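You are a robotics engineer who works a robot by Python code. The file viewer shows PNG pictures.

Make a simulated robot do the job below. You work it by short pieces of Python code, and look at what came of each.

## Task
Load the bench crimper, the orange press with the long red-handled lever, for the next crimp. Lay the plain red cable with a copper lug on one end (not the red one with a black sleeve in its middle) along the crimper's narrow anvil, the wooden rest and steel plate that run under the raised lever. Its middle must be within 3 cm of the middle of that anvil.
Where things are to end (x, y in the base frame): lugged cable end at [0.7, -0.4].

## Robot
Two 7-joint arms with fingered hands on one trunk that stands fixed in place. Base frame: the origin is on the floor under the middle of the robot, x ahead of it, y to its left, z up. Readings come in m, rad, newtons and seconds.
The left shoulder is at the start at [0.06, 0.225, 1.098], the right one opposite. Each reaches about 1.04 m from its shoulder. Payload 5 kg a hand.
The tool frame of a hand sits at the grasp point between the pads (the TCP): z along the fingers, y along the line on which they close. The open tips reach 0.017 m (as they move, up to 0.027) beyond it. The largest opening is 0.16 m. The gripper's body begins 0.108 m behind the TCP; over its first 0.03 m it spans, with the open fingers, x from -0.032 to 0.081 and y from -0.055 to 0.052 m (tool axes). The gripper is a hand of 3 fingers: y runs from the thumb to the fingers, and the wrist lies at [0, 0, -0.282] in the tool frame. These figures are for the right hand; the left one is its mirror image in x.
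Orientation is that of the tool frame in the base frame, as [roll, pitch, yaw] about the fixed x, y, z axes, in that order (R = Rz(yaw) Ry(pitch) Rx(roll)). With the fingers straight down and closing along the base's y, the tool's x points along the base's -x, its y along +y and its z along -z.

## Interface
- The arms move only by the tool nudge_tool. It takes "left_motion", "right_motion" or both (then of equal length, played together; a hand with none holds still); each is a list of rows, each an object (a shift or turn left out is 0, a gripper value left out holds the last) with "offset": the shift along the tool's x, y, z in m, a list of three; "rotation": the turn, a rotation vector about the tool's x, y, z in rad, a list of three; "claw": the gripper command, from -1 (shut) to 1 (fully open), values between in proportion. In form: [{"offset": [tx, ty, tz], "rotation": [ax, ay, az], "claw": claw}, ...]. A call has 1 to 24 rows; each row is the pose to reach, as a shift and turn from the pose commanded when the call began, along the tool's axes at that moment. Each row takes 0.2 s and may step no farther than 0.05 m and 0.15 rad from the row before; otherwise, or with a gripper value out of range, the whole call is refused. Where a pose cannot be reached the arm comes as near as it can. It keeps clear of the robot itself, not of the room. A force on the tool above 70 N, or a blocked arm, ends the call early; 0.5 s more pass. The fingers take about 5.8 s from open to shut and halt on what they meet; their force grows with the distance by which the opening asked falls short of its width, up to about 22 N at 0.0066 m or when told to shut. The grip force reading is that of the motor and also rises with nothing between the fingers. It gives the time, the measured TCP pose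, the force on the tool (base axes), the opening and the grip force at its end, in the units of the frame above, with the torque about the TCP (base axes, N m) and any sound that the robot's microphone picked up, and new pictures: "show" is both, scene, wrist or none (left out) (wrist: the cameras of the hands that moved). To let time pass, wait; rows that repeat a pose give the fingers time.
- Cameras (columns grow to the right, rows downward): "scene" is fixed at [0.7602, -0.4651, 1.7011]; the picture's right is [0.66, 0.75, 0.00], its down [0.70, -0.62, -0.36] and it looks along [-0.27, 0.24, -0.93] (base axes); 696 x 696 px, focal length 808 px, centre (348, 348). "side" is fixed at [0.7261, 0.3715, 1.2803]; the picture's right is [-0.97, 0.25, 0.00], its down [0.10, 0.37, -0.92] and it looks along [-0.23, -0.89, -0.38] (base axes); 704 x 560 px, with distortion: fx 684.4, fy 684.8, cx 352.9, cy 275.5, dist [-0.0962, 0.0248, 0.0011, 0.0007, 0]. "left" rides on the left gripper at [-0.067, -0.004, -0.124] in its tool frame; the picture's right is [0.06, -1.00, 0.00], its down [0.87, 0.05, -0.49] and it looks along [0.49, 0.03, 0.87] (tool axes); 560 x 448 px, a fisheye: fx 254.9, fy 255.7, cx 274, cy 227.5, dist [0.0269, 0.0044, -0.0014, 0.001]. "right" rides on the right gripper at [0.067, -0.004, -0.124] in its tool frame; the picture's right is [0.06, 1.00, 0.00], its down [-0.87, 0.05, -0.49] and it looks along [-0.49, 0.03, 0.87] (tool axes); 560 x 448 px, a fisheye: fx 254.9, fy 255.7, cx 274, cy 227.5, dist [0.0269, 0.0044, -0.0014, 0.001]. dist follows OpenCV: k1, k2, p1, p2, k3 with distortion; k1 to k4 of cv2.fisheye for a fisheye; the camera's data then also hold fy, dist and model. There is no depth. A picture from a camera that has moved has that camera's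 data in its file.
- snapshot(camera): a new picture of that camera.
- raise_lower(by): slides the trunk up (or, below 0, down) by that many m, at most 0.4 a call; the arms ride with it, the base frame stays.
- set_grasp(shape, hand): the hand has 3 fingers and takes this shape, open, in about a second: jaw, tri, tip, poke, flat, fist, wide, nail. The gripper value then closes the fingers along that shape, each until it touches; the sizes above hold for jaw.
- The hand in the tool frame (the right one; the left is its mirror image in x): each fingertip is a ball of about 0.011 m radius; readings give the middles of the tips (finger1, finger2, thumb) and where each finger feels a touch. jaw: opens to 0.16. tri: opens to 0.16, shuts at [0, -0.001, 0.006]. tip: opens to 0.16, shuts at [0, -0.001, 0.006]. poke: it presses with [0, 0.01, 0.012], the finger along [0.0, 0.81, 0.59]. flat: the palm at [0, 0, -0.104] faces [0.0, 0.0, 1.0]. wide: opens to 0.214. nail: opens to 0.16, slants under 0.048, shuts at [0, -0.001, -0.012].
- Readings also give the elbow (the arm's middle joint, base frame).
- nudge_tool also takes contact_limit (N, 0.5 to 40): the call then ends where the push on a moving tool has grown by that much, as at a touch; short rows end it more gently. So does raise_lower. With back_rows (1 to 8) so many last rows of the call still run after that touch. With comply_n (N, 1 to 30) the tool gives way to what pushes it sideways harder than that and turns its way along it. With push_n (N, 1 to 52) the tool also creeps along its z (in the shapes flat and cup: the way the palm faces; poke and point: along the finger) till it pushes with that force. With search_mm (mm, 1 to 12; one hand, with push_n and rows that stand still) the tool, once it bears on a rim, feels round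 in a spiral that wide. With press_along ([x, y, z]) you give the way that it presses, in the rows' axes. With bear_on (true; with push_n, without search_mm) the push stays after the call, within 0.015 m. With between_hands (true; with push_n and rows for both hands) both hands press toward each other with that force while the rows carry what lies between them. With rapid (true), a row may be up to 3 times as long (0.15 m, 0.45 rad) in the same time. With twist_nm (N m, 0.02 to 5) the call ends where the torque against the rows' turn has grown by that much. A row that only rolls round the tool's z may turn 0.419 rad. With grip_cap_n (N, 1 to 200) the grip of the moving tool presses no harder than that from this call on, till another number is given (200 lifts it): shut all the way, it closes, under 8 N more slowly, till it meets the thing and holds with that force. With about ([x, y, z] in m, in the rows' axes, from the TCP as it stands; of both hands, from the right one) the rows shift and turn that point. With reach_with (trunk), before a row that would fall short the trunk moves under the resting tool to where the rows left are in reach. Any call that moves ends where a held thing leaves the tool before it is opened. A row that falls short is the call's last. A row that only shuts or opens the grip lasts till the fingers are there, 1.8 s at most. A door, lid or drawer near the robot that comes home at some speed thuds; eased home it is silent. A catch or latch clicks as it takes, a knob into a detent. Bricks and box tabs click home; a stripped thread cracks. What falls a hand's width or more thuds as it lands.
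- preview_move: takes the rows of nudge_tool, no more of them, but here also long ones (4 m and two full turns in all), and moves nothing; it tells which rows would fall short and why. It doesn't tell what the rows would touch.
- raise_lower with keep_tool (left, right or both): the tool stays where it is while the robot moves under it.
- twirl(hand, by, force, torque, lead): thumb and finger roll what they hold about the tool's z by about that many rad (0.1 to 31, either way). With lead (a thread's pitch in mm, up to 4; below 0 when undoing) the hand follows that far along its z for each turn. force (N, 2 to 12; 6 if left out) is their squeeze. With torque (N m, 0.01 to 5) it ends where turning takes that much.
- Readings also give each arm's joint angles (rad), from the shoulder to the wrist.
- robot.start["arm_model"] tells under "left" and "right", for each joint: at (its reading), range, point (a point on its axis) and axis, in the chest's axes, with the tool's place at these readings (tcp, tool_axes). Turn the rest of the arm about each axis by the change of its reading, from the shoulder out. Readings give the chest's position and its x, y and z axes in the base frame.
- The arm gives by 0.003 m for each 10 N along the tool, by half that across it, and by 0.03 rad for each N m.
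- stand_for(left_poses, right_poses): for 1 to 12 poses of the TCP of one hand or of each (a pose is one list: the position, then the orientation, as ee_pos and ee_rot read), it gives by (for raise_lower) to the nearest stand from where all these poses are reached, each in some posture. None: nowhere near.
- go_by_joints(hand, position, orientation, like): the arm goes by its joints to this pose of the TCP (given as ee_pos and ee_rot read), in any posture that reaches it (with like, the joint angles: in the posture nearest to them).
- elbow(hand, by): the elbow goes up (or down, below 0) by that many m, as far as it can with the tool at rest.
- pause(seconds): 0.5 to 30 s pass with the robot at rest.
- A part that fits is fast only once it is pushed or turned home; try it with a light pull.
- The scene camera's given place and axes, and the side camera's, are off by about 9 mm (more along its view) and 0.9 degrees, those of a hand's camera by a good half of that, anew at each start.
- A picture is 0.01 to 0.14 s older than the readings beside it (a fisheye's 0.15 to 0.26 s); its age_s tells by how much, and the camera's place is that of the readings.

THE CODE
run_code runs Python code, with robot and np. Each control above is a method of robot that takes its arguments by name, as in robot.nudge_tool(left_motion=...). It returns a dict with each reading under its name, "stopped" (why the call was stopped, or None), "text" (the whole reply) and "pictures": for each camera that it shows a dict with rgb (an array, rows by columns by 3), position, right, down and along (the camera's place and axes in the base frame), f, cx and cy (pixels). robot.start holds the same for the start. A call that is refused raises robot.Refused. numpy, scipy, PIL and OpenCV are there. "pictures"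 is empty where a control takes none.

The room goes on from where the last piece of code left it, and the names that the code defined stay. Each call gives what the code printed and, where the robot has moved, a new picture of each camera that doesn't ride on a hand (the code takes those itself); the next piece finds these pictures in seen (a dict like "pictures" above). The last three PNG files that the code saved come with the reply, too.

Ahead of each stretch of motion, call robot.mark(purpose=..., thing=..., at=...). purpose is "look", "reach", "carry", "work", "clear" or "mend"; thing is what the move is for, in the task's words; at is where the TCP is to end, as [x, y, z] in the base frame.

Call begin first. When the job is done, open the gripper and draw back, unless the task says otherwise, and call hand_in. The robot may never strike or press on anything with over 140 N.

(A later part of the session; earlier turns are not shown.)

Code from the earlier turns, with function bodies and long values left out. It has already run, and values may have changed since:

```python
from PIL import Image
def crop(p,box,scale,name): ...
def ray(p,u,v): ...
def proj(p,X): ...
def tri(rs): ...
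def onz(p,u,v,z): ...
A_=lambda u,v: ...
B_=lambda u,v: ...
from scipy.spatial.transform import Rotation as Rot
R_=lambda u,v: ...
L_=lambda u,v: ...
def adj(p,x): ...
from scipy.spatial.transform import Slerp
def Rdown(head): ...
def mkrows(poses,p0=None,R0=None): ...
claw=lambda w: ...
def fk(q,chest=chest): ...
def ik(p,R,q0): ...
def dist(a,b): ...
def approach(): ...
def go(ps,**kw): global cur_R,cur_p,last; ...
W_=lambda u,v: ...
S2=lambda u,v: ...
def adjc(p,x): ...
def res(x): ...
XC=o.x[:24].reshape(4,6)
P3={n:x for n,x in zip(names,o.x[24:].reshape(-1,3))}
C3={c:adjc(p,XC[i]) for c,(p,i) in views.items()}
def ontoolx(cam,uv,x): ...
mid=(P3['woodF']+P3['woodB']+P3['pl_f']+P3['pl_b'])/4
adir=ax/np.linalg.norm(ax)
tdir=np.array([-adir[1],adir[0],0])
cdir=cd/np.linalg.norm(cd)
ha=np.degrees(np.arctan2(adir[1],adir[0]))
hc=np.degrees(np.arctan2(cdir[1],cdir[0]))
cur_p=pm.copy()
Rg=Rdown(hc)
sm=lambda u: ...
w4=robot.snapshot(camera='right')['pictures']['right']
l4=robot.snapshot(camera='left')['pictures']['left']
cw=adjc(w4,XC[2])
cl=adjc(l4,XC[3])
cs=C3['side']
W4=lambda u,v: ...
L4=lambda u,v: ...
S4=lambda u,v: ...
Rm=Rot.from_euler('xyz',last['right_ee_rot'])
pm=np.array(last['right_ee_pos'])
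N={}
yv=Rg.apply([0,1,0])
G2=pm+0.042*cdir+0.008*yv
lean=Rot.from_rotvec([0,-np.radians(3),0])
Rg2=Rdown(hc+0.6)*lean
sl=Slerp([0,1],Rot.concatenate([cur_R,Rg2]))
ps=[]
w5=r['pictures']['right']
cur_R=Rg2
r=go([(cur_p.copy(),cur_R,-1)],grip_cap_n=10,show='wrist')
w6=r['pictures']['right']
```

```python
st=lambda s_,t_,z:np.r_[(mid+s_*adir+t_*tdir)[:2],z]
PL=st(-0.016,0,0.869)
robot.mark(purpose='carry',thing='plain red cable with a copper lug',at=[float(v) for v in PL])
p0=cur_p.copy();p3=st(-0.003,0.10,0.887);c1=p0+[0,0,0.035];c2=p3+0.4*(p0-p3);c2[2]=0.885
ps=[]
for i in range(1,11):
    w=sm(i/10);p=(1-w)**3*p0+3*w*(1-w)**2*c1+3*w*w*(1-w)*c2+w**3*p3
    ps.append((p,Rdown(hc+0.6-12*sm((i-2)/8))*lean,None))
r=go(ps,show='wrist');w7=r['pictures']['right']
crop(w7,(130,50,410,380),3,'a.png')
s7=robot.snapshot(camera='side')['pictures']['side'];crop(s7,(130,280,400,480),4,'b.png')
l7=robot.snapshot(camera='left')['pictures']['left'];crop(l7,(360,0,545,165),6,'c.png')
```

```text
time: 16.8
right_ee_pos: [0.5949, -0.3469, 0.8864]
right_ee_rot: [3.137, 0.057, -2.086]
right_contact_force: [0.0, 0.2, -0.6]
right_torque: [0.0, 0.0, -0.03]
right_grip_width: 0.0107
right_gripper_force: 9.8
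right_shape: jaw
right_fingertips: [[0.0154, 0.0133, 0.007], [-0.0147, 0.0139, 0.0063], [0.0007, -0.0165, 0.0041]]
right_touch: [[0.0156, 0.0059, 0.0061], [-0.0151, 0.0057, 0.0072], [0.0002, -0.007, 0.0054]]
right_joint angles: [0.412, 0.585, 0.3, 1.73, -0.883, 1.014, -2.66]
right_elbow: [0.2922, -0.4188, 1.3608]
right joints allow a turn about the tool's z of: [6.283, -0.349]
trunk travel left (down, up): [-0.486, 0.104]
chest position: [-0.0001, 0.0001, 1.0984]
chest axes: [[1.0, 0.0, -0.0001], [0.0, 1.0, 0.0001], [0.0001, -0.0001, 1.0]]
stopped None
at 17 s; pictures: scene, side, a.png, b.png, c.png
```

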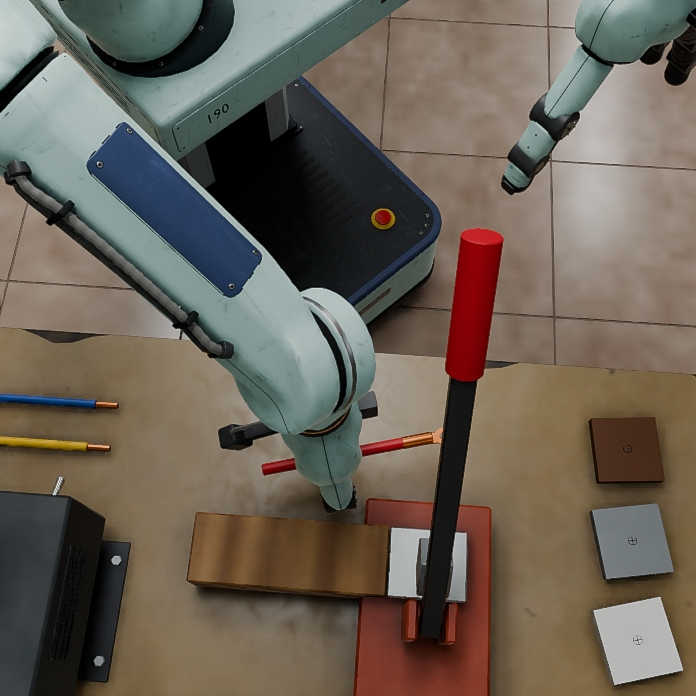

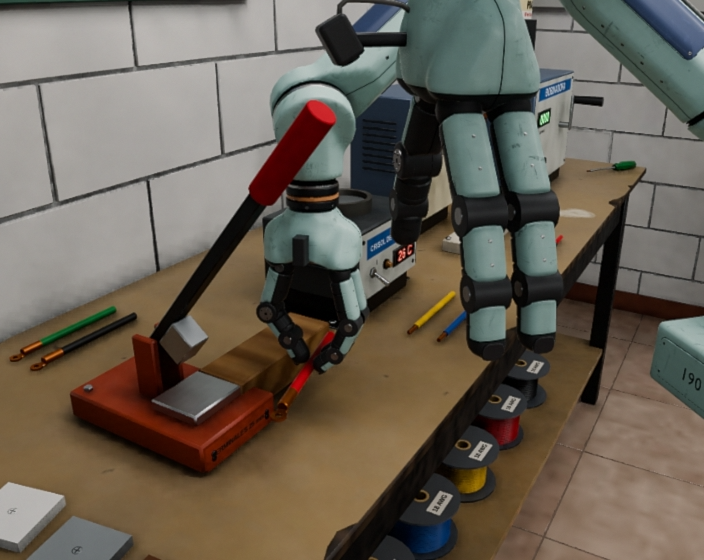

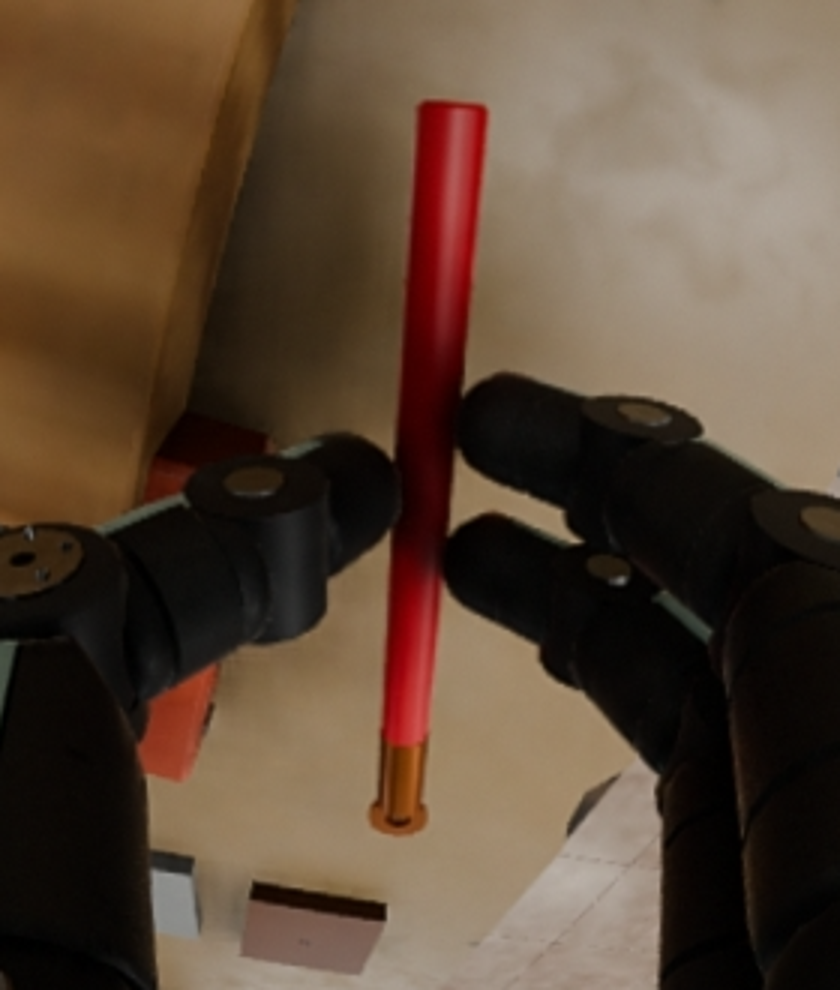

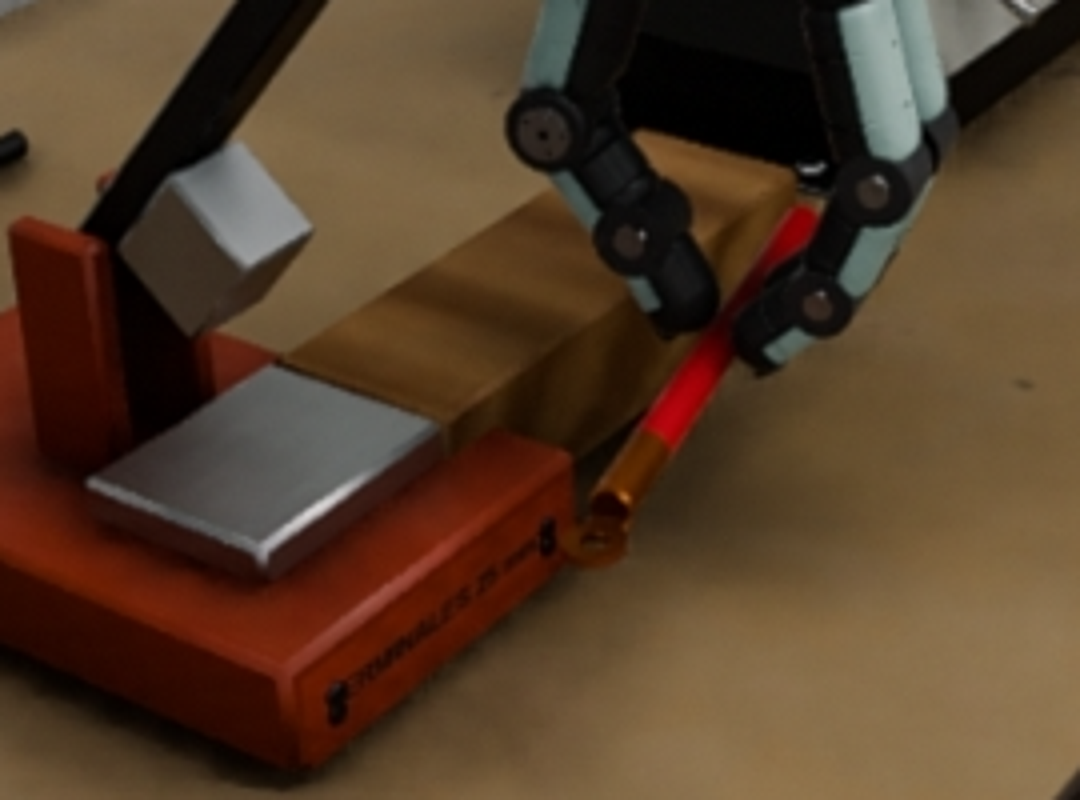

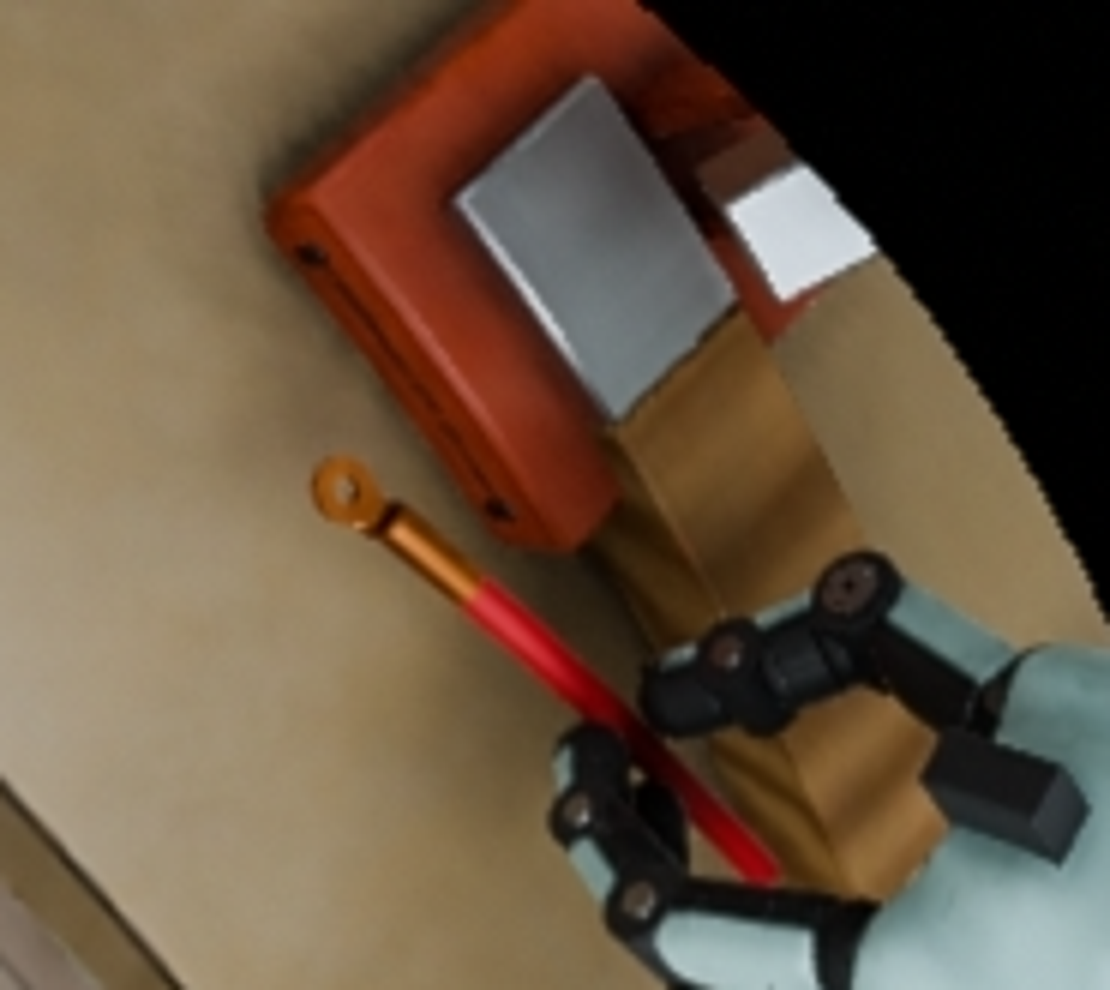

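```python
Rm=Rot.from_euler('xyz',last['right_ee_rot']);pm=np.array(last['right_ee_pos'])
cw=adjc(w7,XC[2]);cl=adjc(l7,XC[3])
W7=lambda u,v:(130+u/3-.5,50+v/3-.5);S7=lambda u,v:(130+u/4-.5,280+v/4-.5)
Hh={}
for n,rs in {'end':[ray(cw,*W7(453,106)),ray(cl,*L4(768,874)),ray(cs,*S7(806,220)),ray(C3['scene'],262,470)],'sleeve':[ray(cw,*W7(405,738)),ray(cl,*L4(477,593)),ray(cs,*S7(652,447)),ray(C3['scene'],403,442)],'lug':[ray(cl,*L4(345,489)),ray(cs,*S7(598,541))]}.items():
    X,e=tri(rs);Hh[n]=X;print(n,X.round(4),np.round(e,4),Rm.inv().apply(X-pm).round(4))
d=Hh['sleeve']-Hh['end'];hnow=np.degrees(np.arctan2(d[1],d[0]));print('heading',hnow,'tool heading',hc+0.6-12)
assert Hh['lug'][2]>0.861 and Hh['sleeve'][2]<0.88 and abs(hnow-(hc-11.4))<2.5
turn=ha-hnow
p0=cur_p.copy();p3=st(-0.016,0,0.877);c1=p0+(p3-p0)*0.35;c1[2]=0.887;c2=st(-0.016,0.004,0.887)
ps=[]
for i in range(1,12):
    w=sm(i/11);p=(1-w)**3*p0+3*w*(1-w)**2*c1+3*w*w*(1-w)*c2+w**3*p3
    ps.append((p,Rdown(hc-11.4+turn*sm(i/8))*lean,None))
r=go(ps)
if r['stopped'] is None and np.linalg.norm(r['right_contact_force'])<2.5:
    Rp=cur_R
    r=go([(st(-0.016,0,0.877-0.0014*i),Rp,None) for i in range(1,11)],contact_limit=2.5,show='wrist');w8=r['pictures']['right']
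    Image.fromarray(w8['rgb']).resize((1120,896),Image.BICUBIC).save('a.png')
    s8=robot.snapshot(camera='side')['pictures']['side'];crop(s8,(110,270,380,470),4,'b.png')
```

```text
end [ 0.5611 -0.41    0.8724] [0.0018 0.0011 0.001  0.0016] [ 0.0723 -0.0017  0.0099]
sleeve [ 0.6331 -0.2829  0.8752] [0.0016 0.0014 0.0014 0.0018] [-0.0738 -0.0018  0.0154]
lug [ 0.6545 -0.2432  0.8717] [0.0002 0.0002] [-0.1186 -0.0009  0.0214]
heading 60.45306205995475 tool heading 60.59027551747185
time: 19.5
right_ee_pos: [0.6583, -0.4275, 0.8751]
right_ee_rot: [3.139, 0.054, -2.355]
right_contact_force: [-0.1, -0.1, -1.1]
right_torque: [0.0, 0.02, 0.0]
right_grip_width: 0.0107
right_gripper_force: 9.8
right_shape: jaw
right_fingertips: [[0.0154, 0.0133, 0.007], [-0.0147, 0.0139, 0.0063], [0.0007, -0.0165, 0.0041]]
right_touch: [[0.0144, 0.0059, 0.0059], [-0.015, 0.0063, 0.0065], [-0.0002, -0.0073, 0.0061]]
right_joint angles: [0.443, 0.721, 0.236, 1.407, -0.855, 1.14, -2.646]
right_elbow: [0.3286, -0.4296, 1.3158]
right joints allow a turn about the tool's z of: [6.283, -0.349]
trunk travel left (down, up): [-0.486, 0.104]
chest position: [0.0, 0.0001, 1.0984]
chest axes: [[1.0, 0.0, -0.0002], [0.0, 1.0, 0.0001], [0.0002, -0.0001, 1.0]]
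stopped None
time: 20.9
right_ee_pos: [0.6577, -0.426, 0.8737]
right_ee_rot: [3.139, 0.054, -2.355]
right_contact_force: [-0.4, 0.3, 1.7]
right_torque: [0.03, 0.01, -0.01]
right_grip_width: 0.0107
right_gripper_force: 10.1
right_shape: jaw
right_fingertips: [[0.0154, 0.0133, 0.007], [-0.0147, 0.0139, 0.0063], [0.0007, -0.0165, 0.0041]]
right_touch: [[0.016, 0.0067, 0.0082], [-0.0153, 0.0062, 0.0065], [-0.0004, -0.0064, 0.0059]]
right_joint angles: [0.443, 0.726, 0.236, 1.407, -0.855, 1.134, -2.644]
right_elbow: [0.3292, -0.4316, 1.3151]
right joints allow a turn about the tool's z of: [6.283, -0.349]
trunk travel left (down, up): [-0.486, 0.104]
chest position: [-0.0001, 0.0001, 1.0984]
chest axes: [[1.0, 0.0, 0.0], [0.0, 1.0, 0.0001], [0.0, -0.0001, 1.0]]
stopped in row 4 (right hand): the force on the tool changed by as much as was asked; the commanded pose now lies on the row's line, as far along as the tool got
stopped stopped in row 4 (right hand): the force on the tool changed by as much as was asked; the commanded pose now lies on the row's line, as far along as the tool got
at 21 s; pictures: scene, side, a.png, b.png
```

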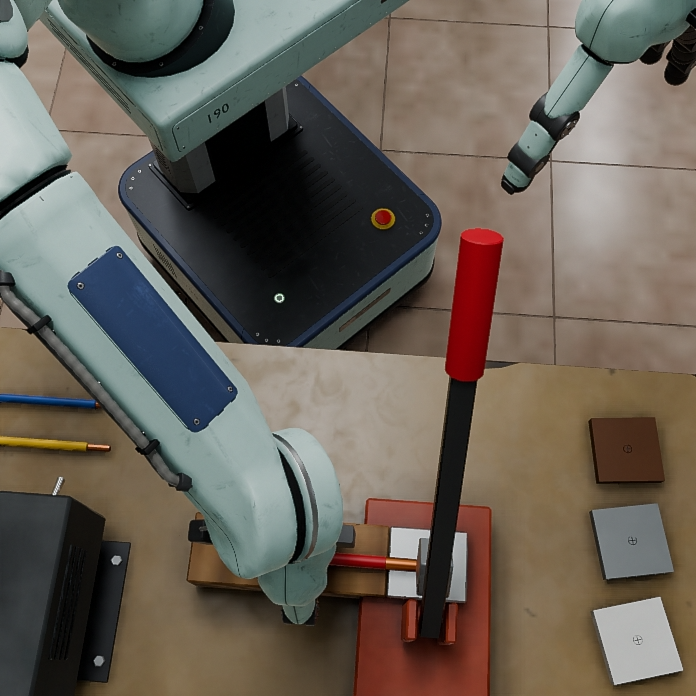

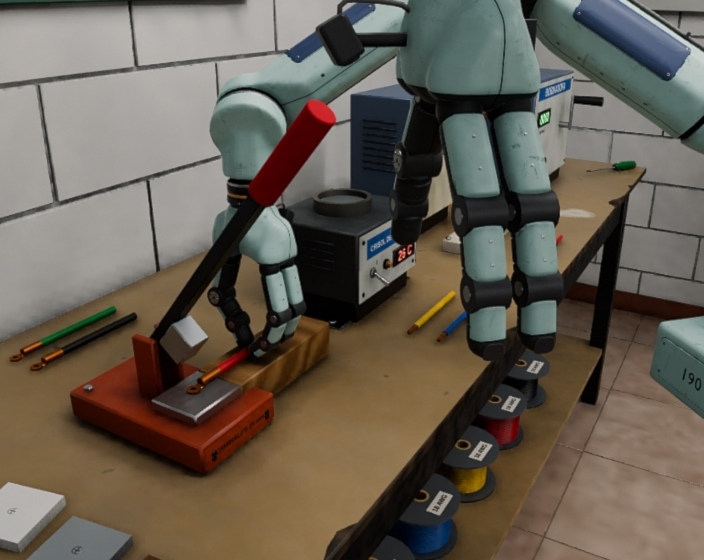

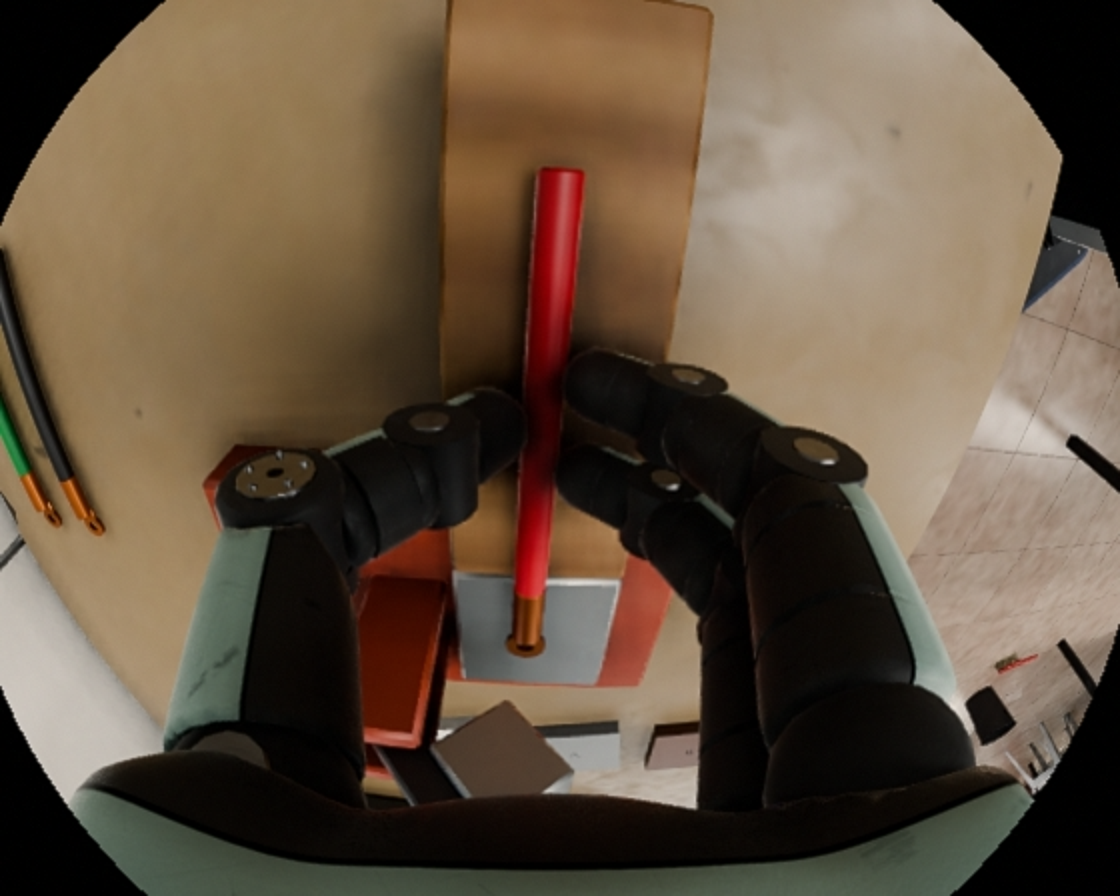

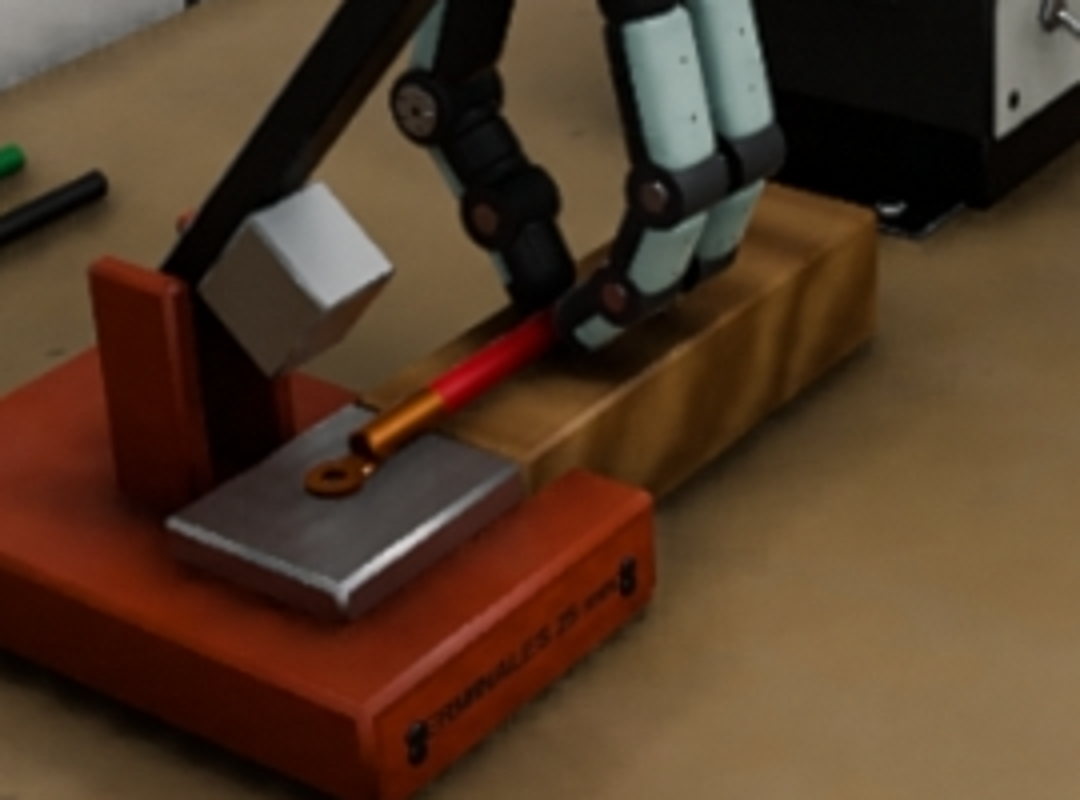

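```python
cur_R=Rp;cur_p=st(-0.016,0,cur_p[2])
END=st(-0.08,0.17,1.02)
robot.mark(purpose='clear',thing='plain red cable with a copper lug',at=[float(v) for v in END])
r=go([(cur_p.copy(),Rp,claw(0.036))],show='wrist');w9=r['pictures']['right']
Image.fromarray(w9['rgb']).resize((1120,896),Image.BICUBIC).save('a.png')
if r['right_grip_width']>0.028:
    p0=cur_p.copy();c1=p0+[0,0,0.09];c2=END+0.45*(p0-END);c2[2]=1.0
    sl=Slerp([0,1],Rot.concatenate([Rp,Rdown(ha)]))
    ps=[]
    for i in range(1,21):
        w=sm(i/20);p=(1-w)**3*p0+3*w*(1-w)**2*c1+3*w*w*(1-w)*c2+w**3*END
        ps.append((p,sl(w),1 if i>1 else None))
    r=go(ps)
    f1=robot.snapshot(camera='scene')['pictures']['scene'];f2=robot.snapshot(camera='side')['pictures']['side']
    crop(f1,(170,470,510,660),3.5,'b.png');crop(f2,(110,270,380,470),4,'c.png')
```

```text
time: 22.6
right_ee_pos: [0.6576, -0.4259, 0.8742]
right_ee_rot: [3.139, 0.054, -2.355]
right_contact_force: [0.2, 0.3, 3.4]
right_mean force: [0.0, -0.12, 1.12]
right_torque: [0.02, 0.09, -0.01]
right_grip_width: 0.0399
right_gripper_force: 0.0
right_shape: jaw
right_fingertips: [[0.0148, 0.0337, 0.0062], [-0.0146, 0.0281, 0.0053], [0.0006, -0.0292, 0.0043]]
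right_touch: [[0.0209, 0.0331, 0.018], -, -]
right_joint angles: [0.443, 0.726, 0.236, 1.405, -0.855, 1.138, -2.646]
right_elbow: [0.3292, -0.4316, 1.3151]
right joints allow a turn about the tool's z of: [6.283, -0.349]
trunk travel left (down, up): [-0.486, 0.104]
chest position: [-0.0002, 0.0001, 1.0984]
chest axes: [[1.0, 0.0, 0.0], [0.0, 1.0, 0.0001], [0.0, -0.0001, 1.0]]
stopped None
time: 26.9
right_ee_pos: [0.4934, -0.3523, 1.0202]
right_ee_rot: [3.139, 0.001, -2.357]
right_contact_force: [-1.2, -0.2, -0.6]
right_torque: [0.0, -0.01, 0.0]
right_grip_width: 0.1598
right_gripper_force: 0.1
right_shape: jaw
right_fingertips: [[0.0158, 0.092, 0.006], [-0.0155, 0.0918, 0.0062], [0.0001, -0.0922, 0.005]]
right_joint angles: [0.363, 0.197, 0.283, 1.929, -0.805, 1.225, -2.538]
right_elbow: [0.1701, -0.3867, 1.448]
right joints allow a turn about the tool's z of: [5.585, -0.524]
trunk travel left (down, up): [-0.486, 0.104]
chest position: [-0.0001, 0.0001, 1.0984]
chest axes: [[1.0, 0.0, -0.0001], [0.0, 1.0, 0.0], [0.0001, 0.0, 1.0]]
stopped None
at 27 s; pictures: scene, side, a.png, b.png, c.png
```

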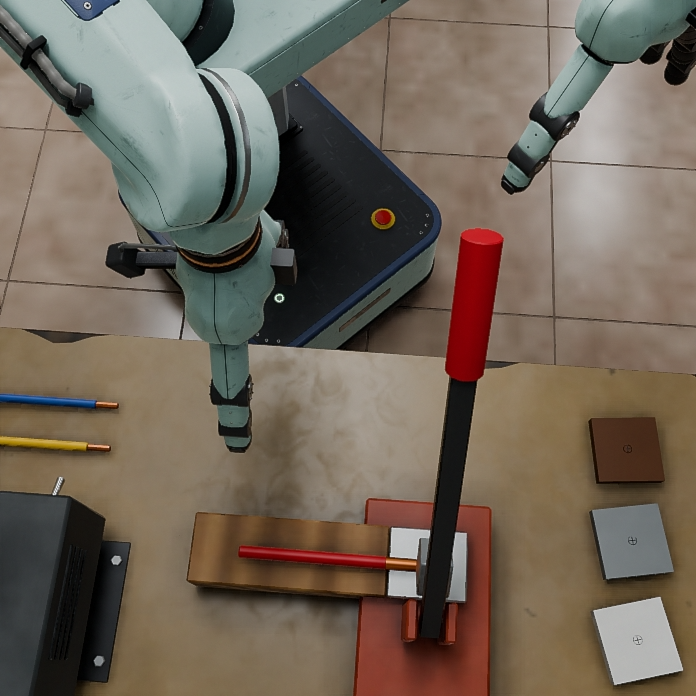

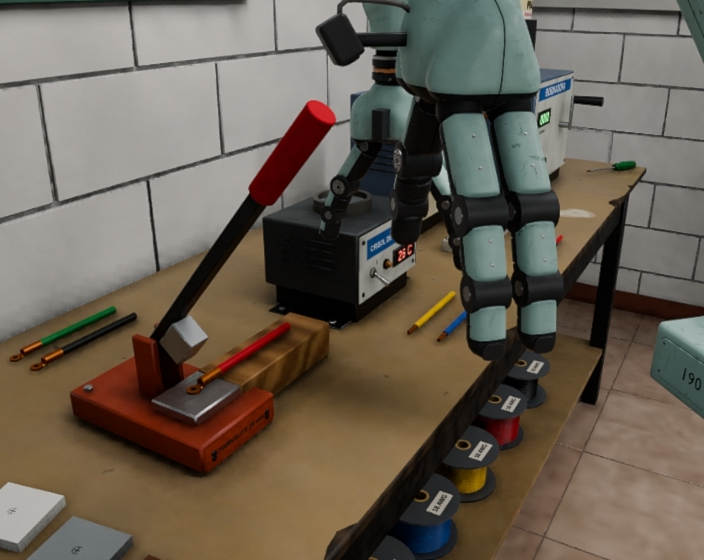

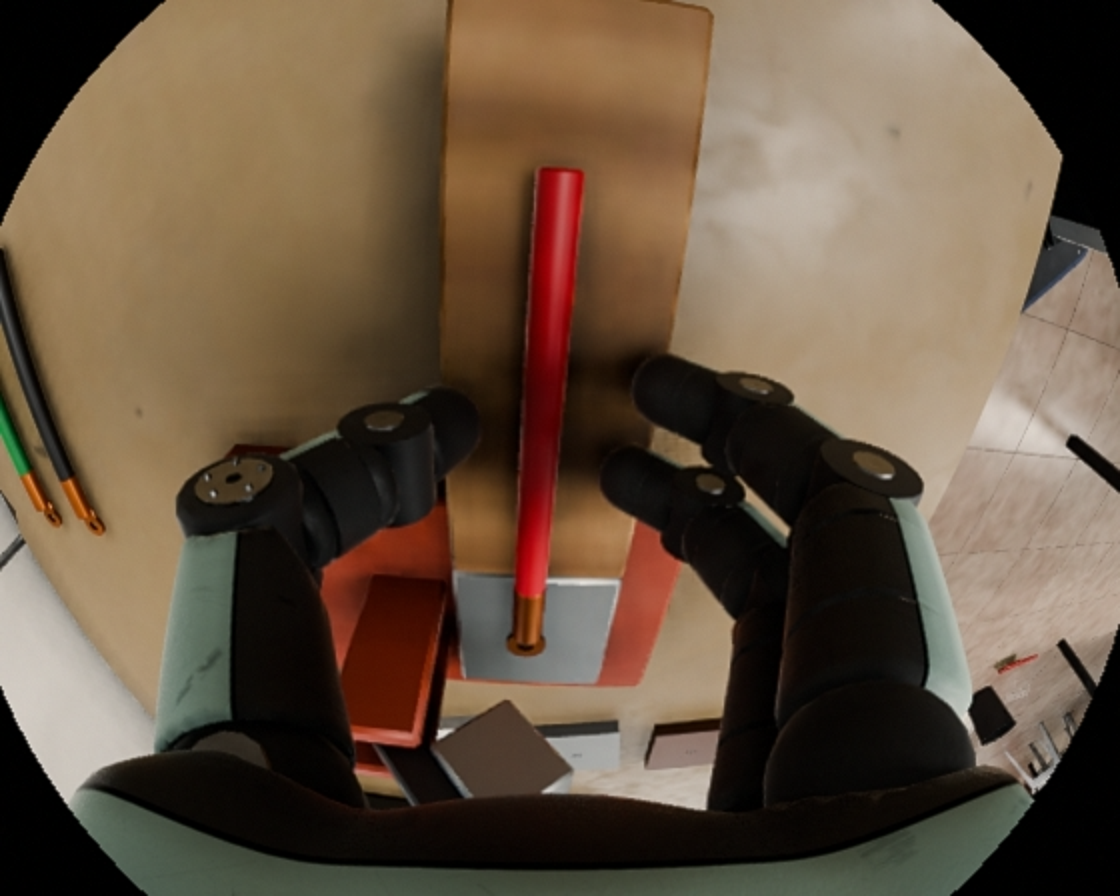

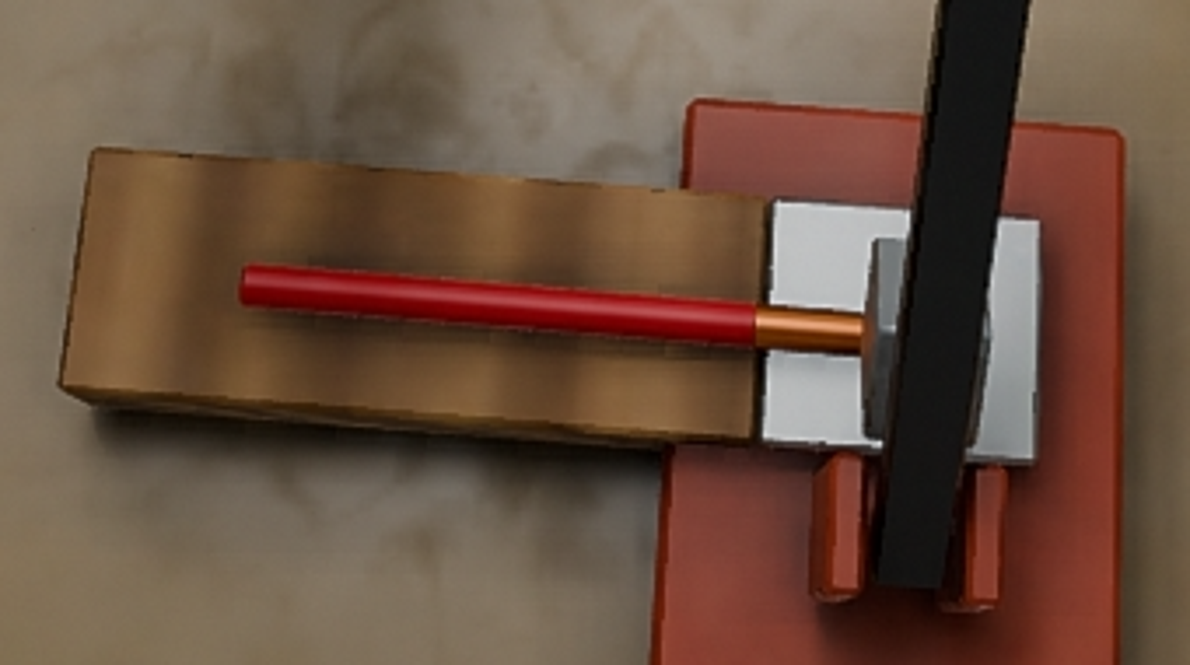

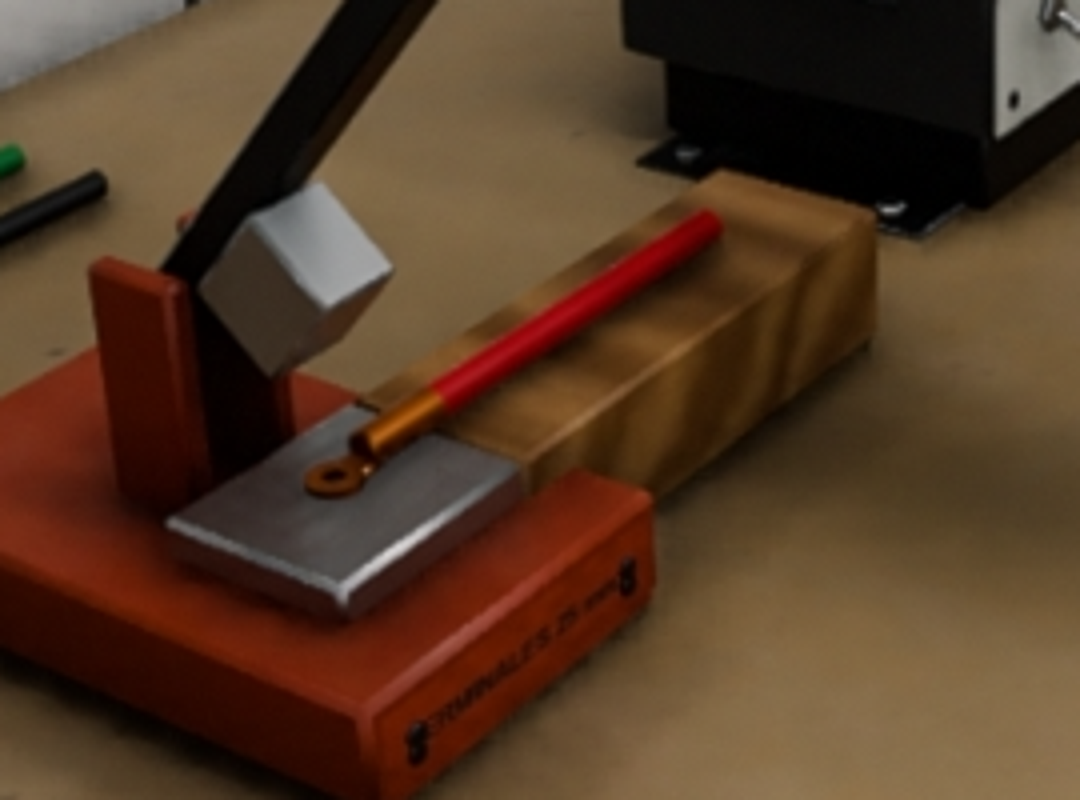

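```python
F1=lambda u,v:(170+u/3.5-.5,470+v/3.5-.5);F2=lambda u,v:(110+u/4-.5,270+v/4-.5)
e,_=tri([ray(C3['scene'],*F1(242,285)),ray(cs,*F2(712,222))]);b,_=tri([ray(C3['scene'],*F1(756,326)),ray(cs,*F2(441,399))])
d=(b-e)/np.linalg.norm(b-e);m=e+0.099*d
print('end',e.round(4),'barrel',b.round(4),'middle',m.round(4),'heading',np.degrees(np.arctan2(d[1],d[0])),'anvil',ha)
print('from anvil middle',np.linalg.norm((m-mid)[:2]),(m-mid)@adir,(m-mid)@tdir,'from [0.7,-0.4]',np.linalg.norm(m[:2]-[.7,-.4]))
```

```text
end [ 0.6071 -0.4792  0.859 ] barrel [ 0.7098 -0.3764  0.8606] middle [ 0.6771 -0.4092  0.8601] heading 45.03421950122286 anvil 44.92616273564525
from anvil middle 0.00990969380558862 0.009557071518636513 -0.00262000292140835 from [0.7,-0.4] 0.024700867725493326
at 27 s; pictures: none, as the robot has not moved
```

Request:
hand_in()

```text
Handed in.
```

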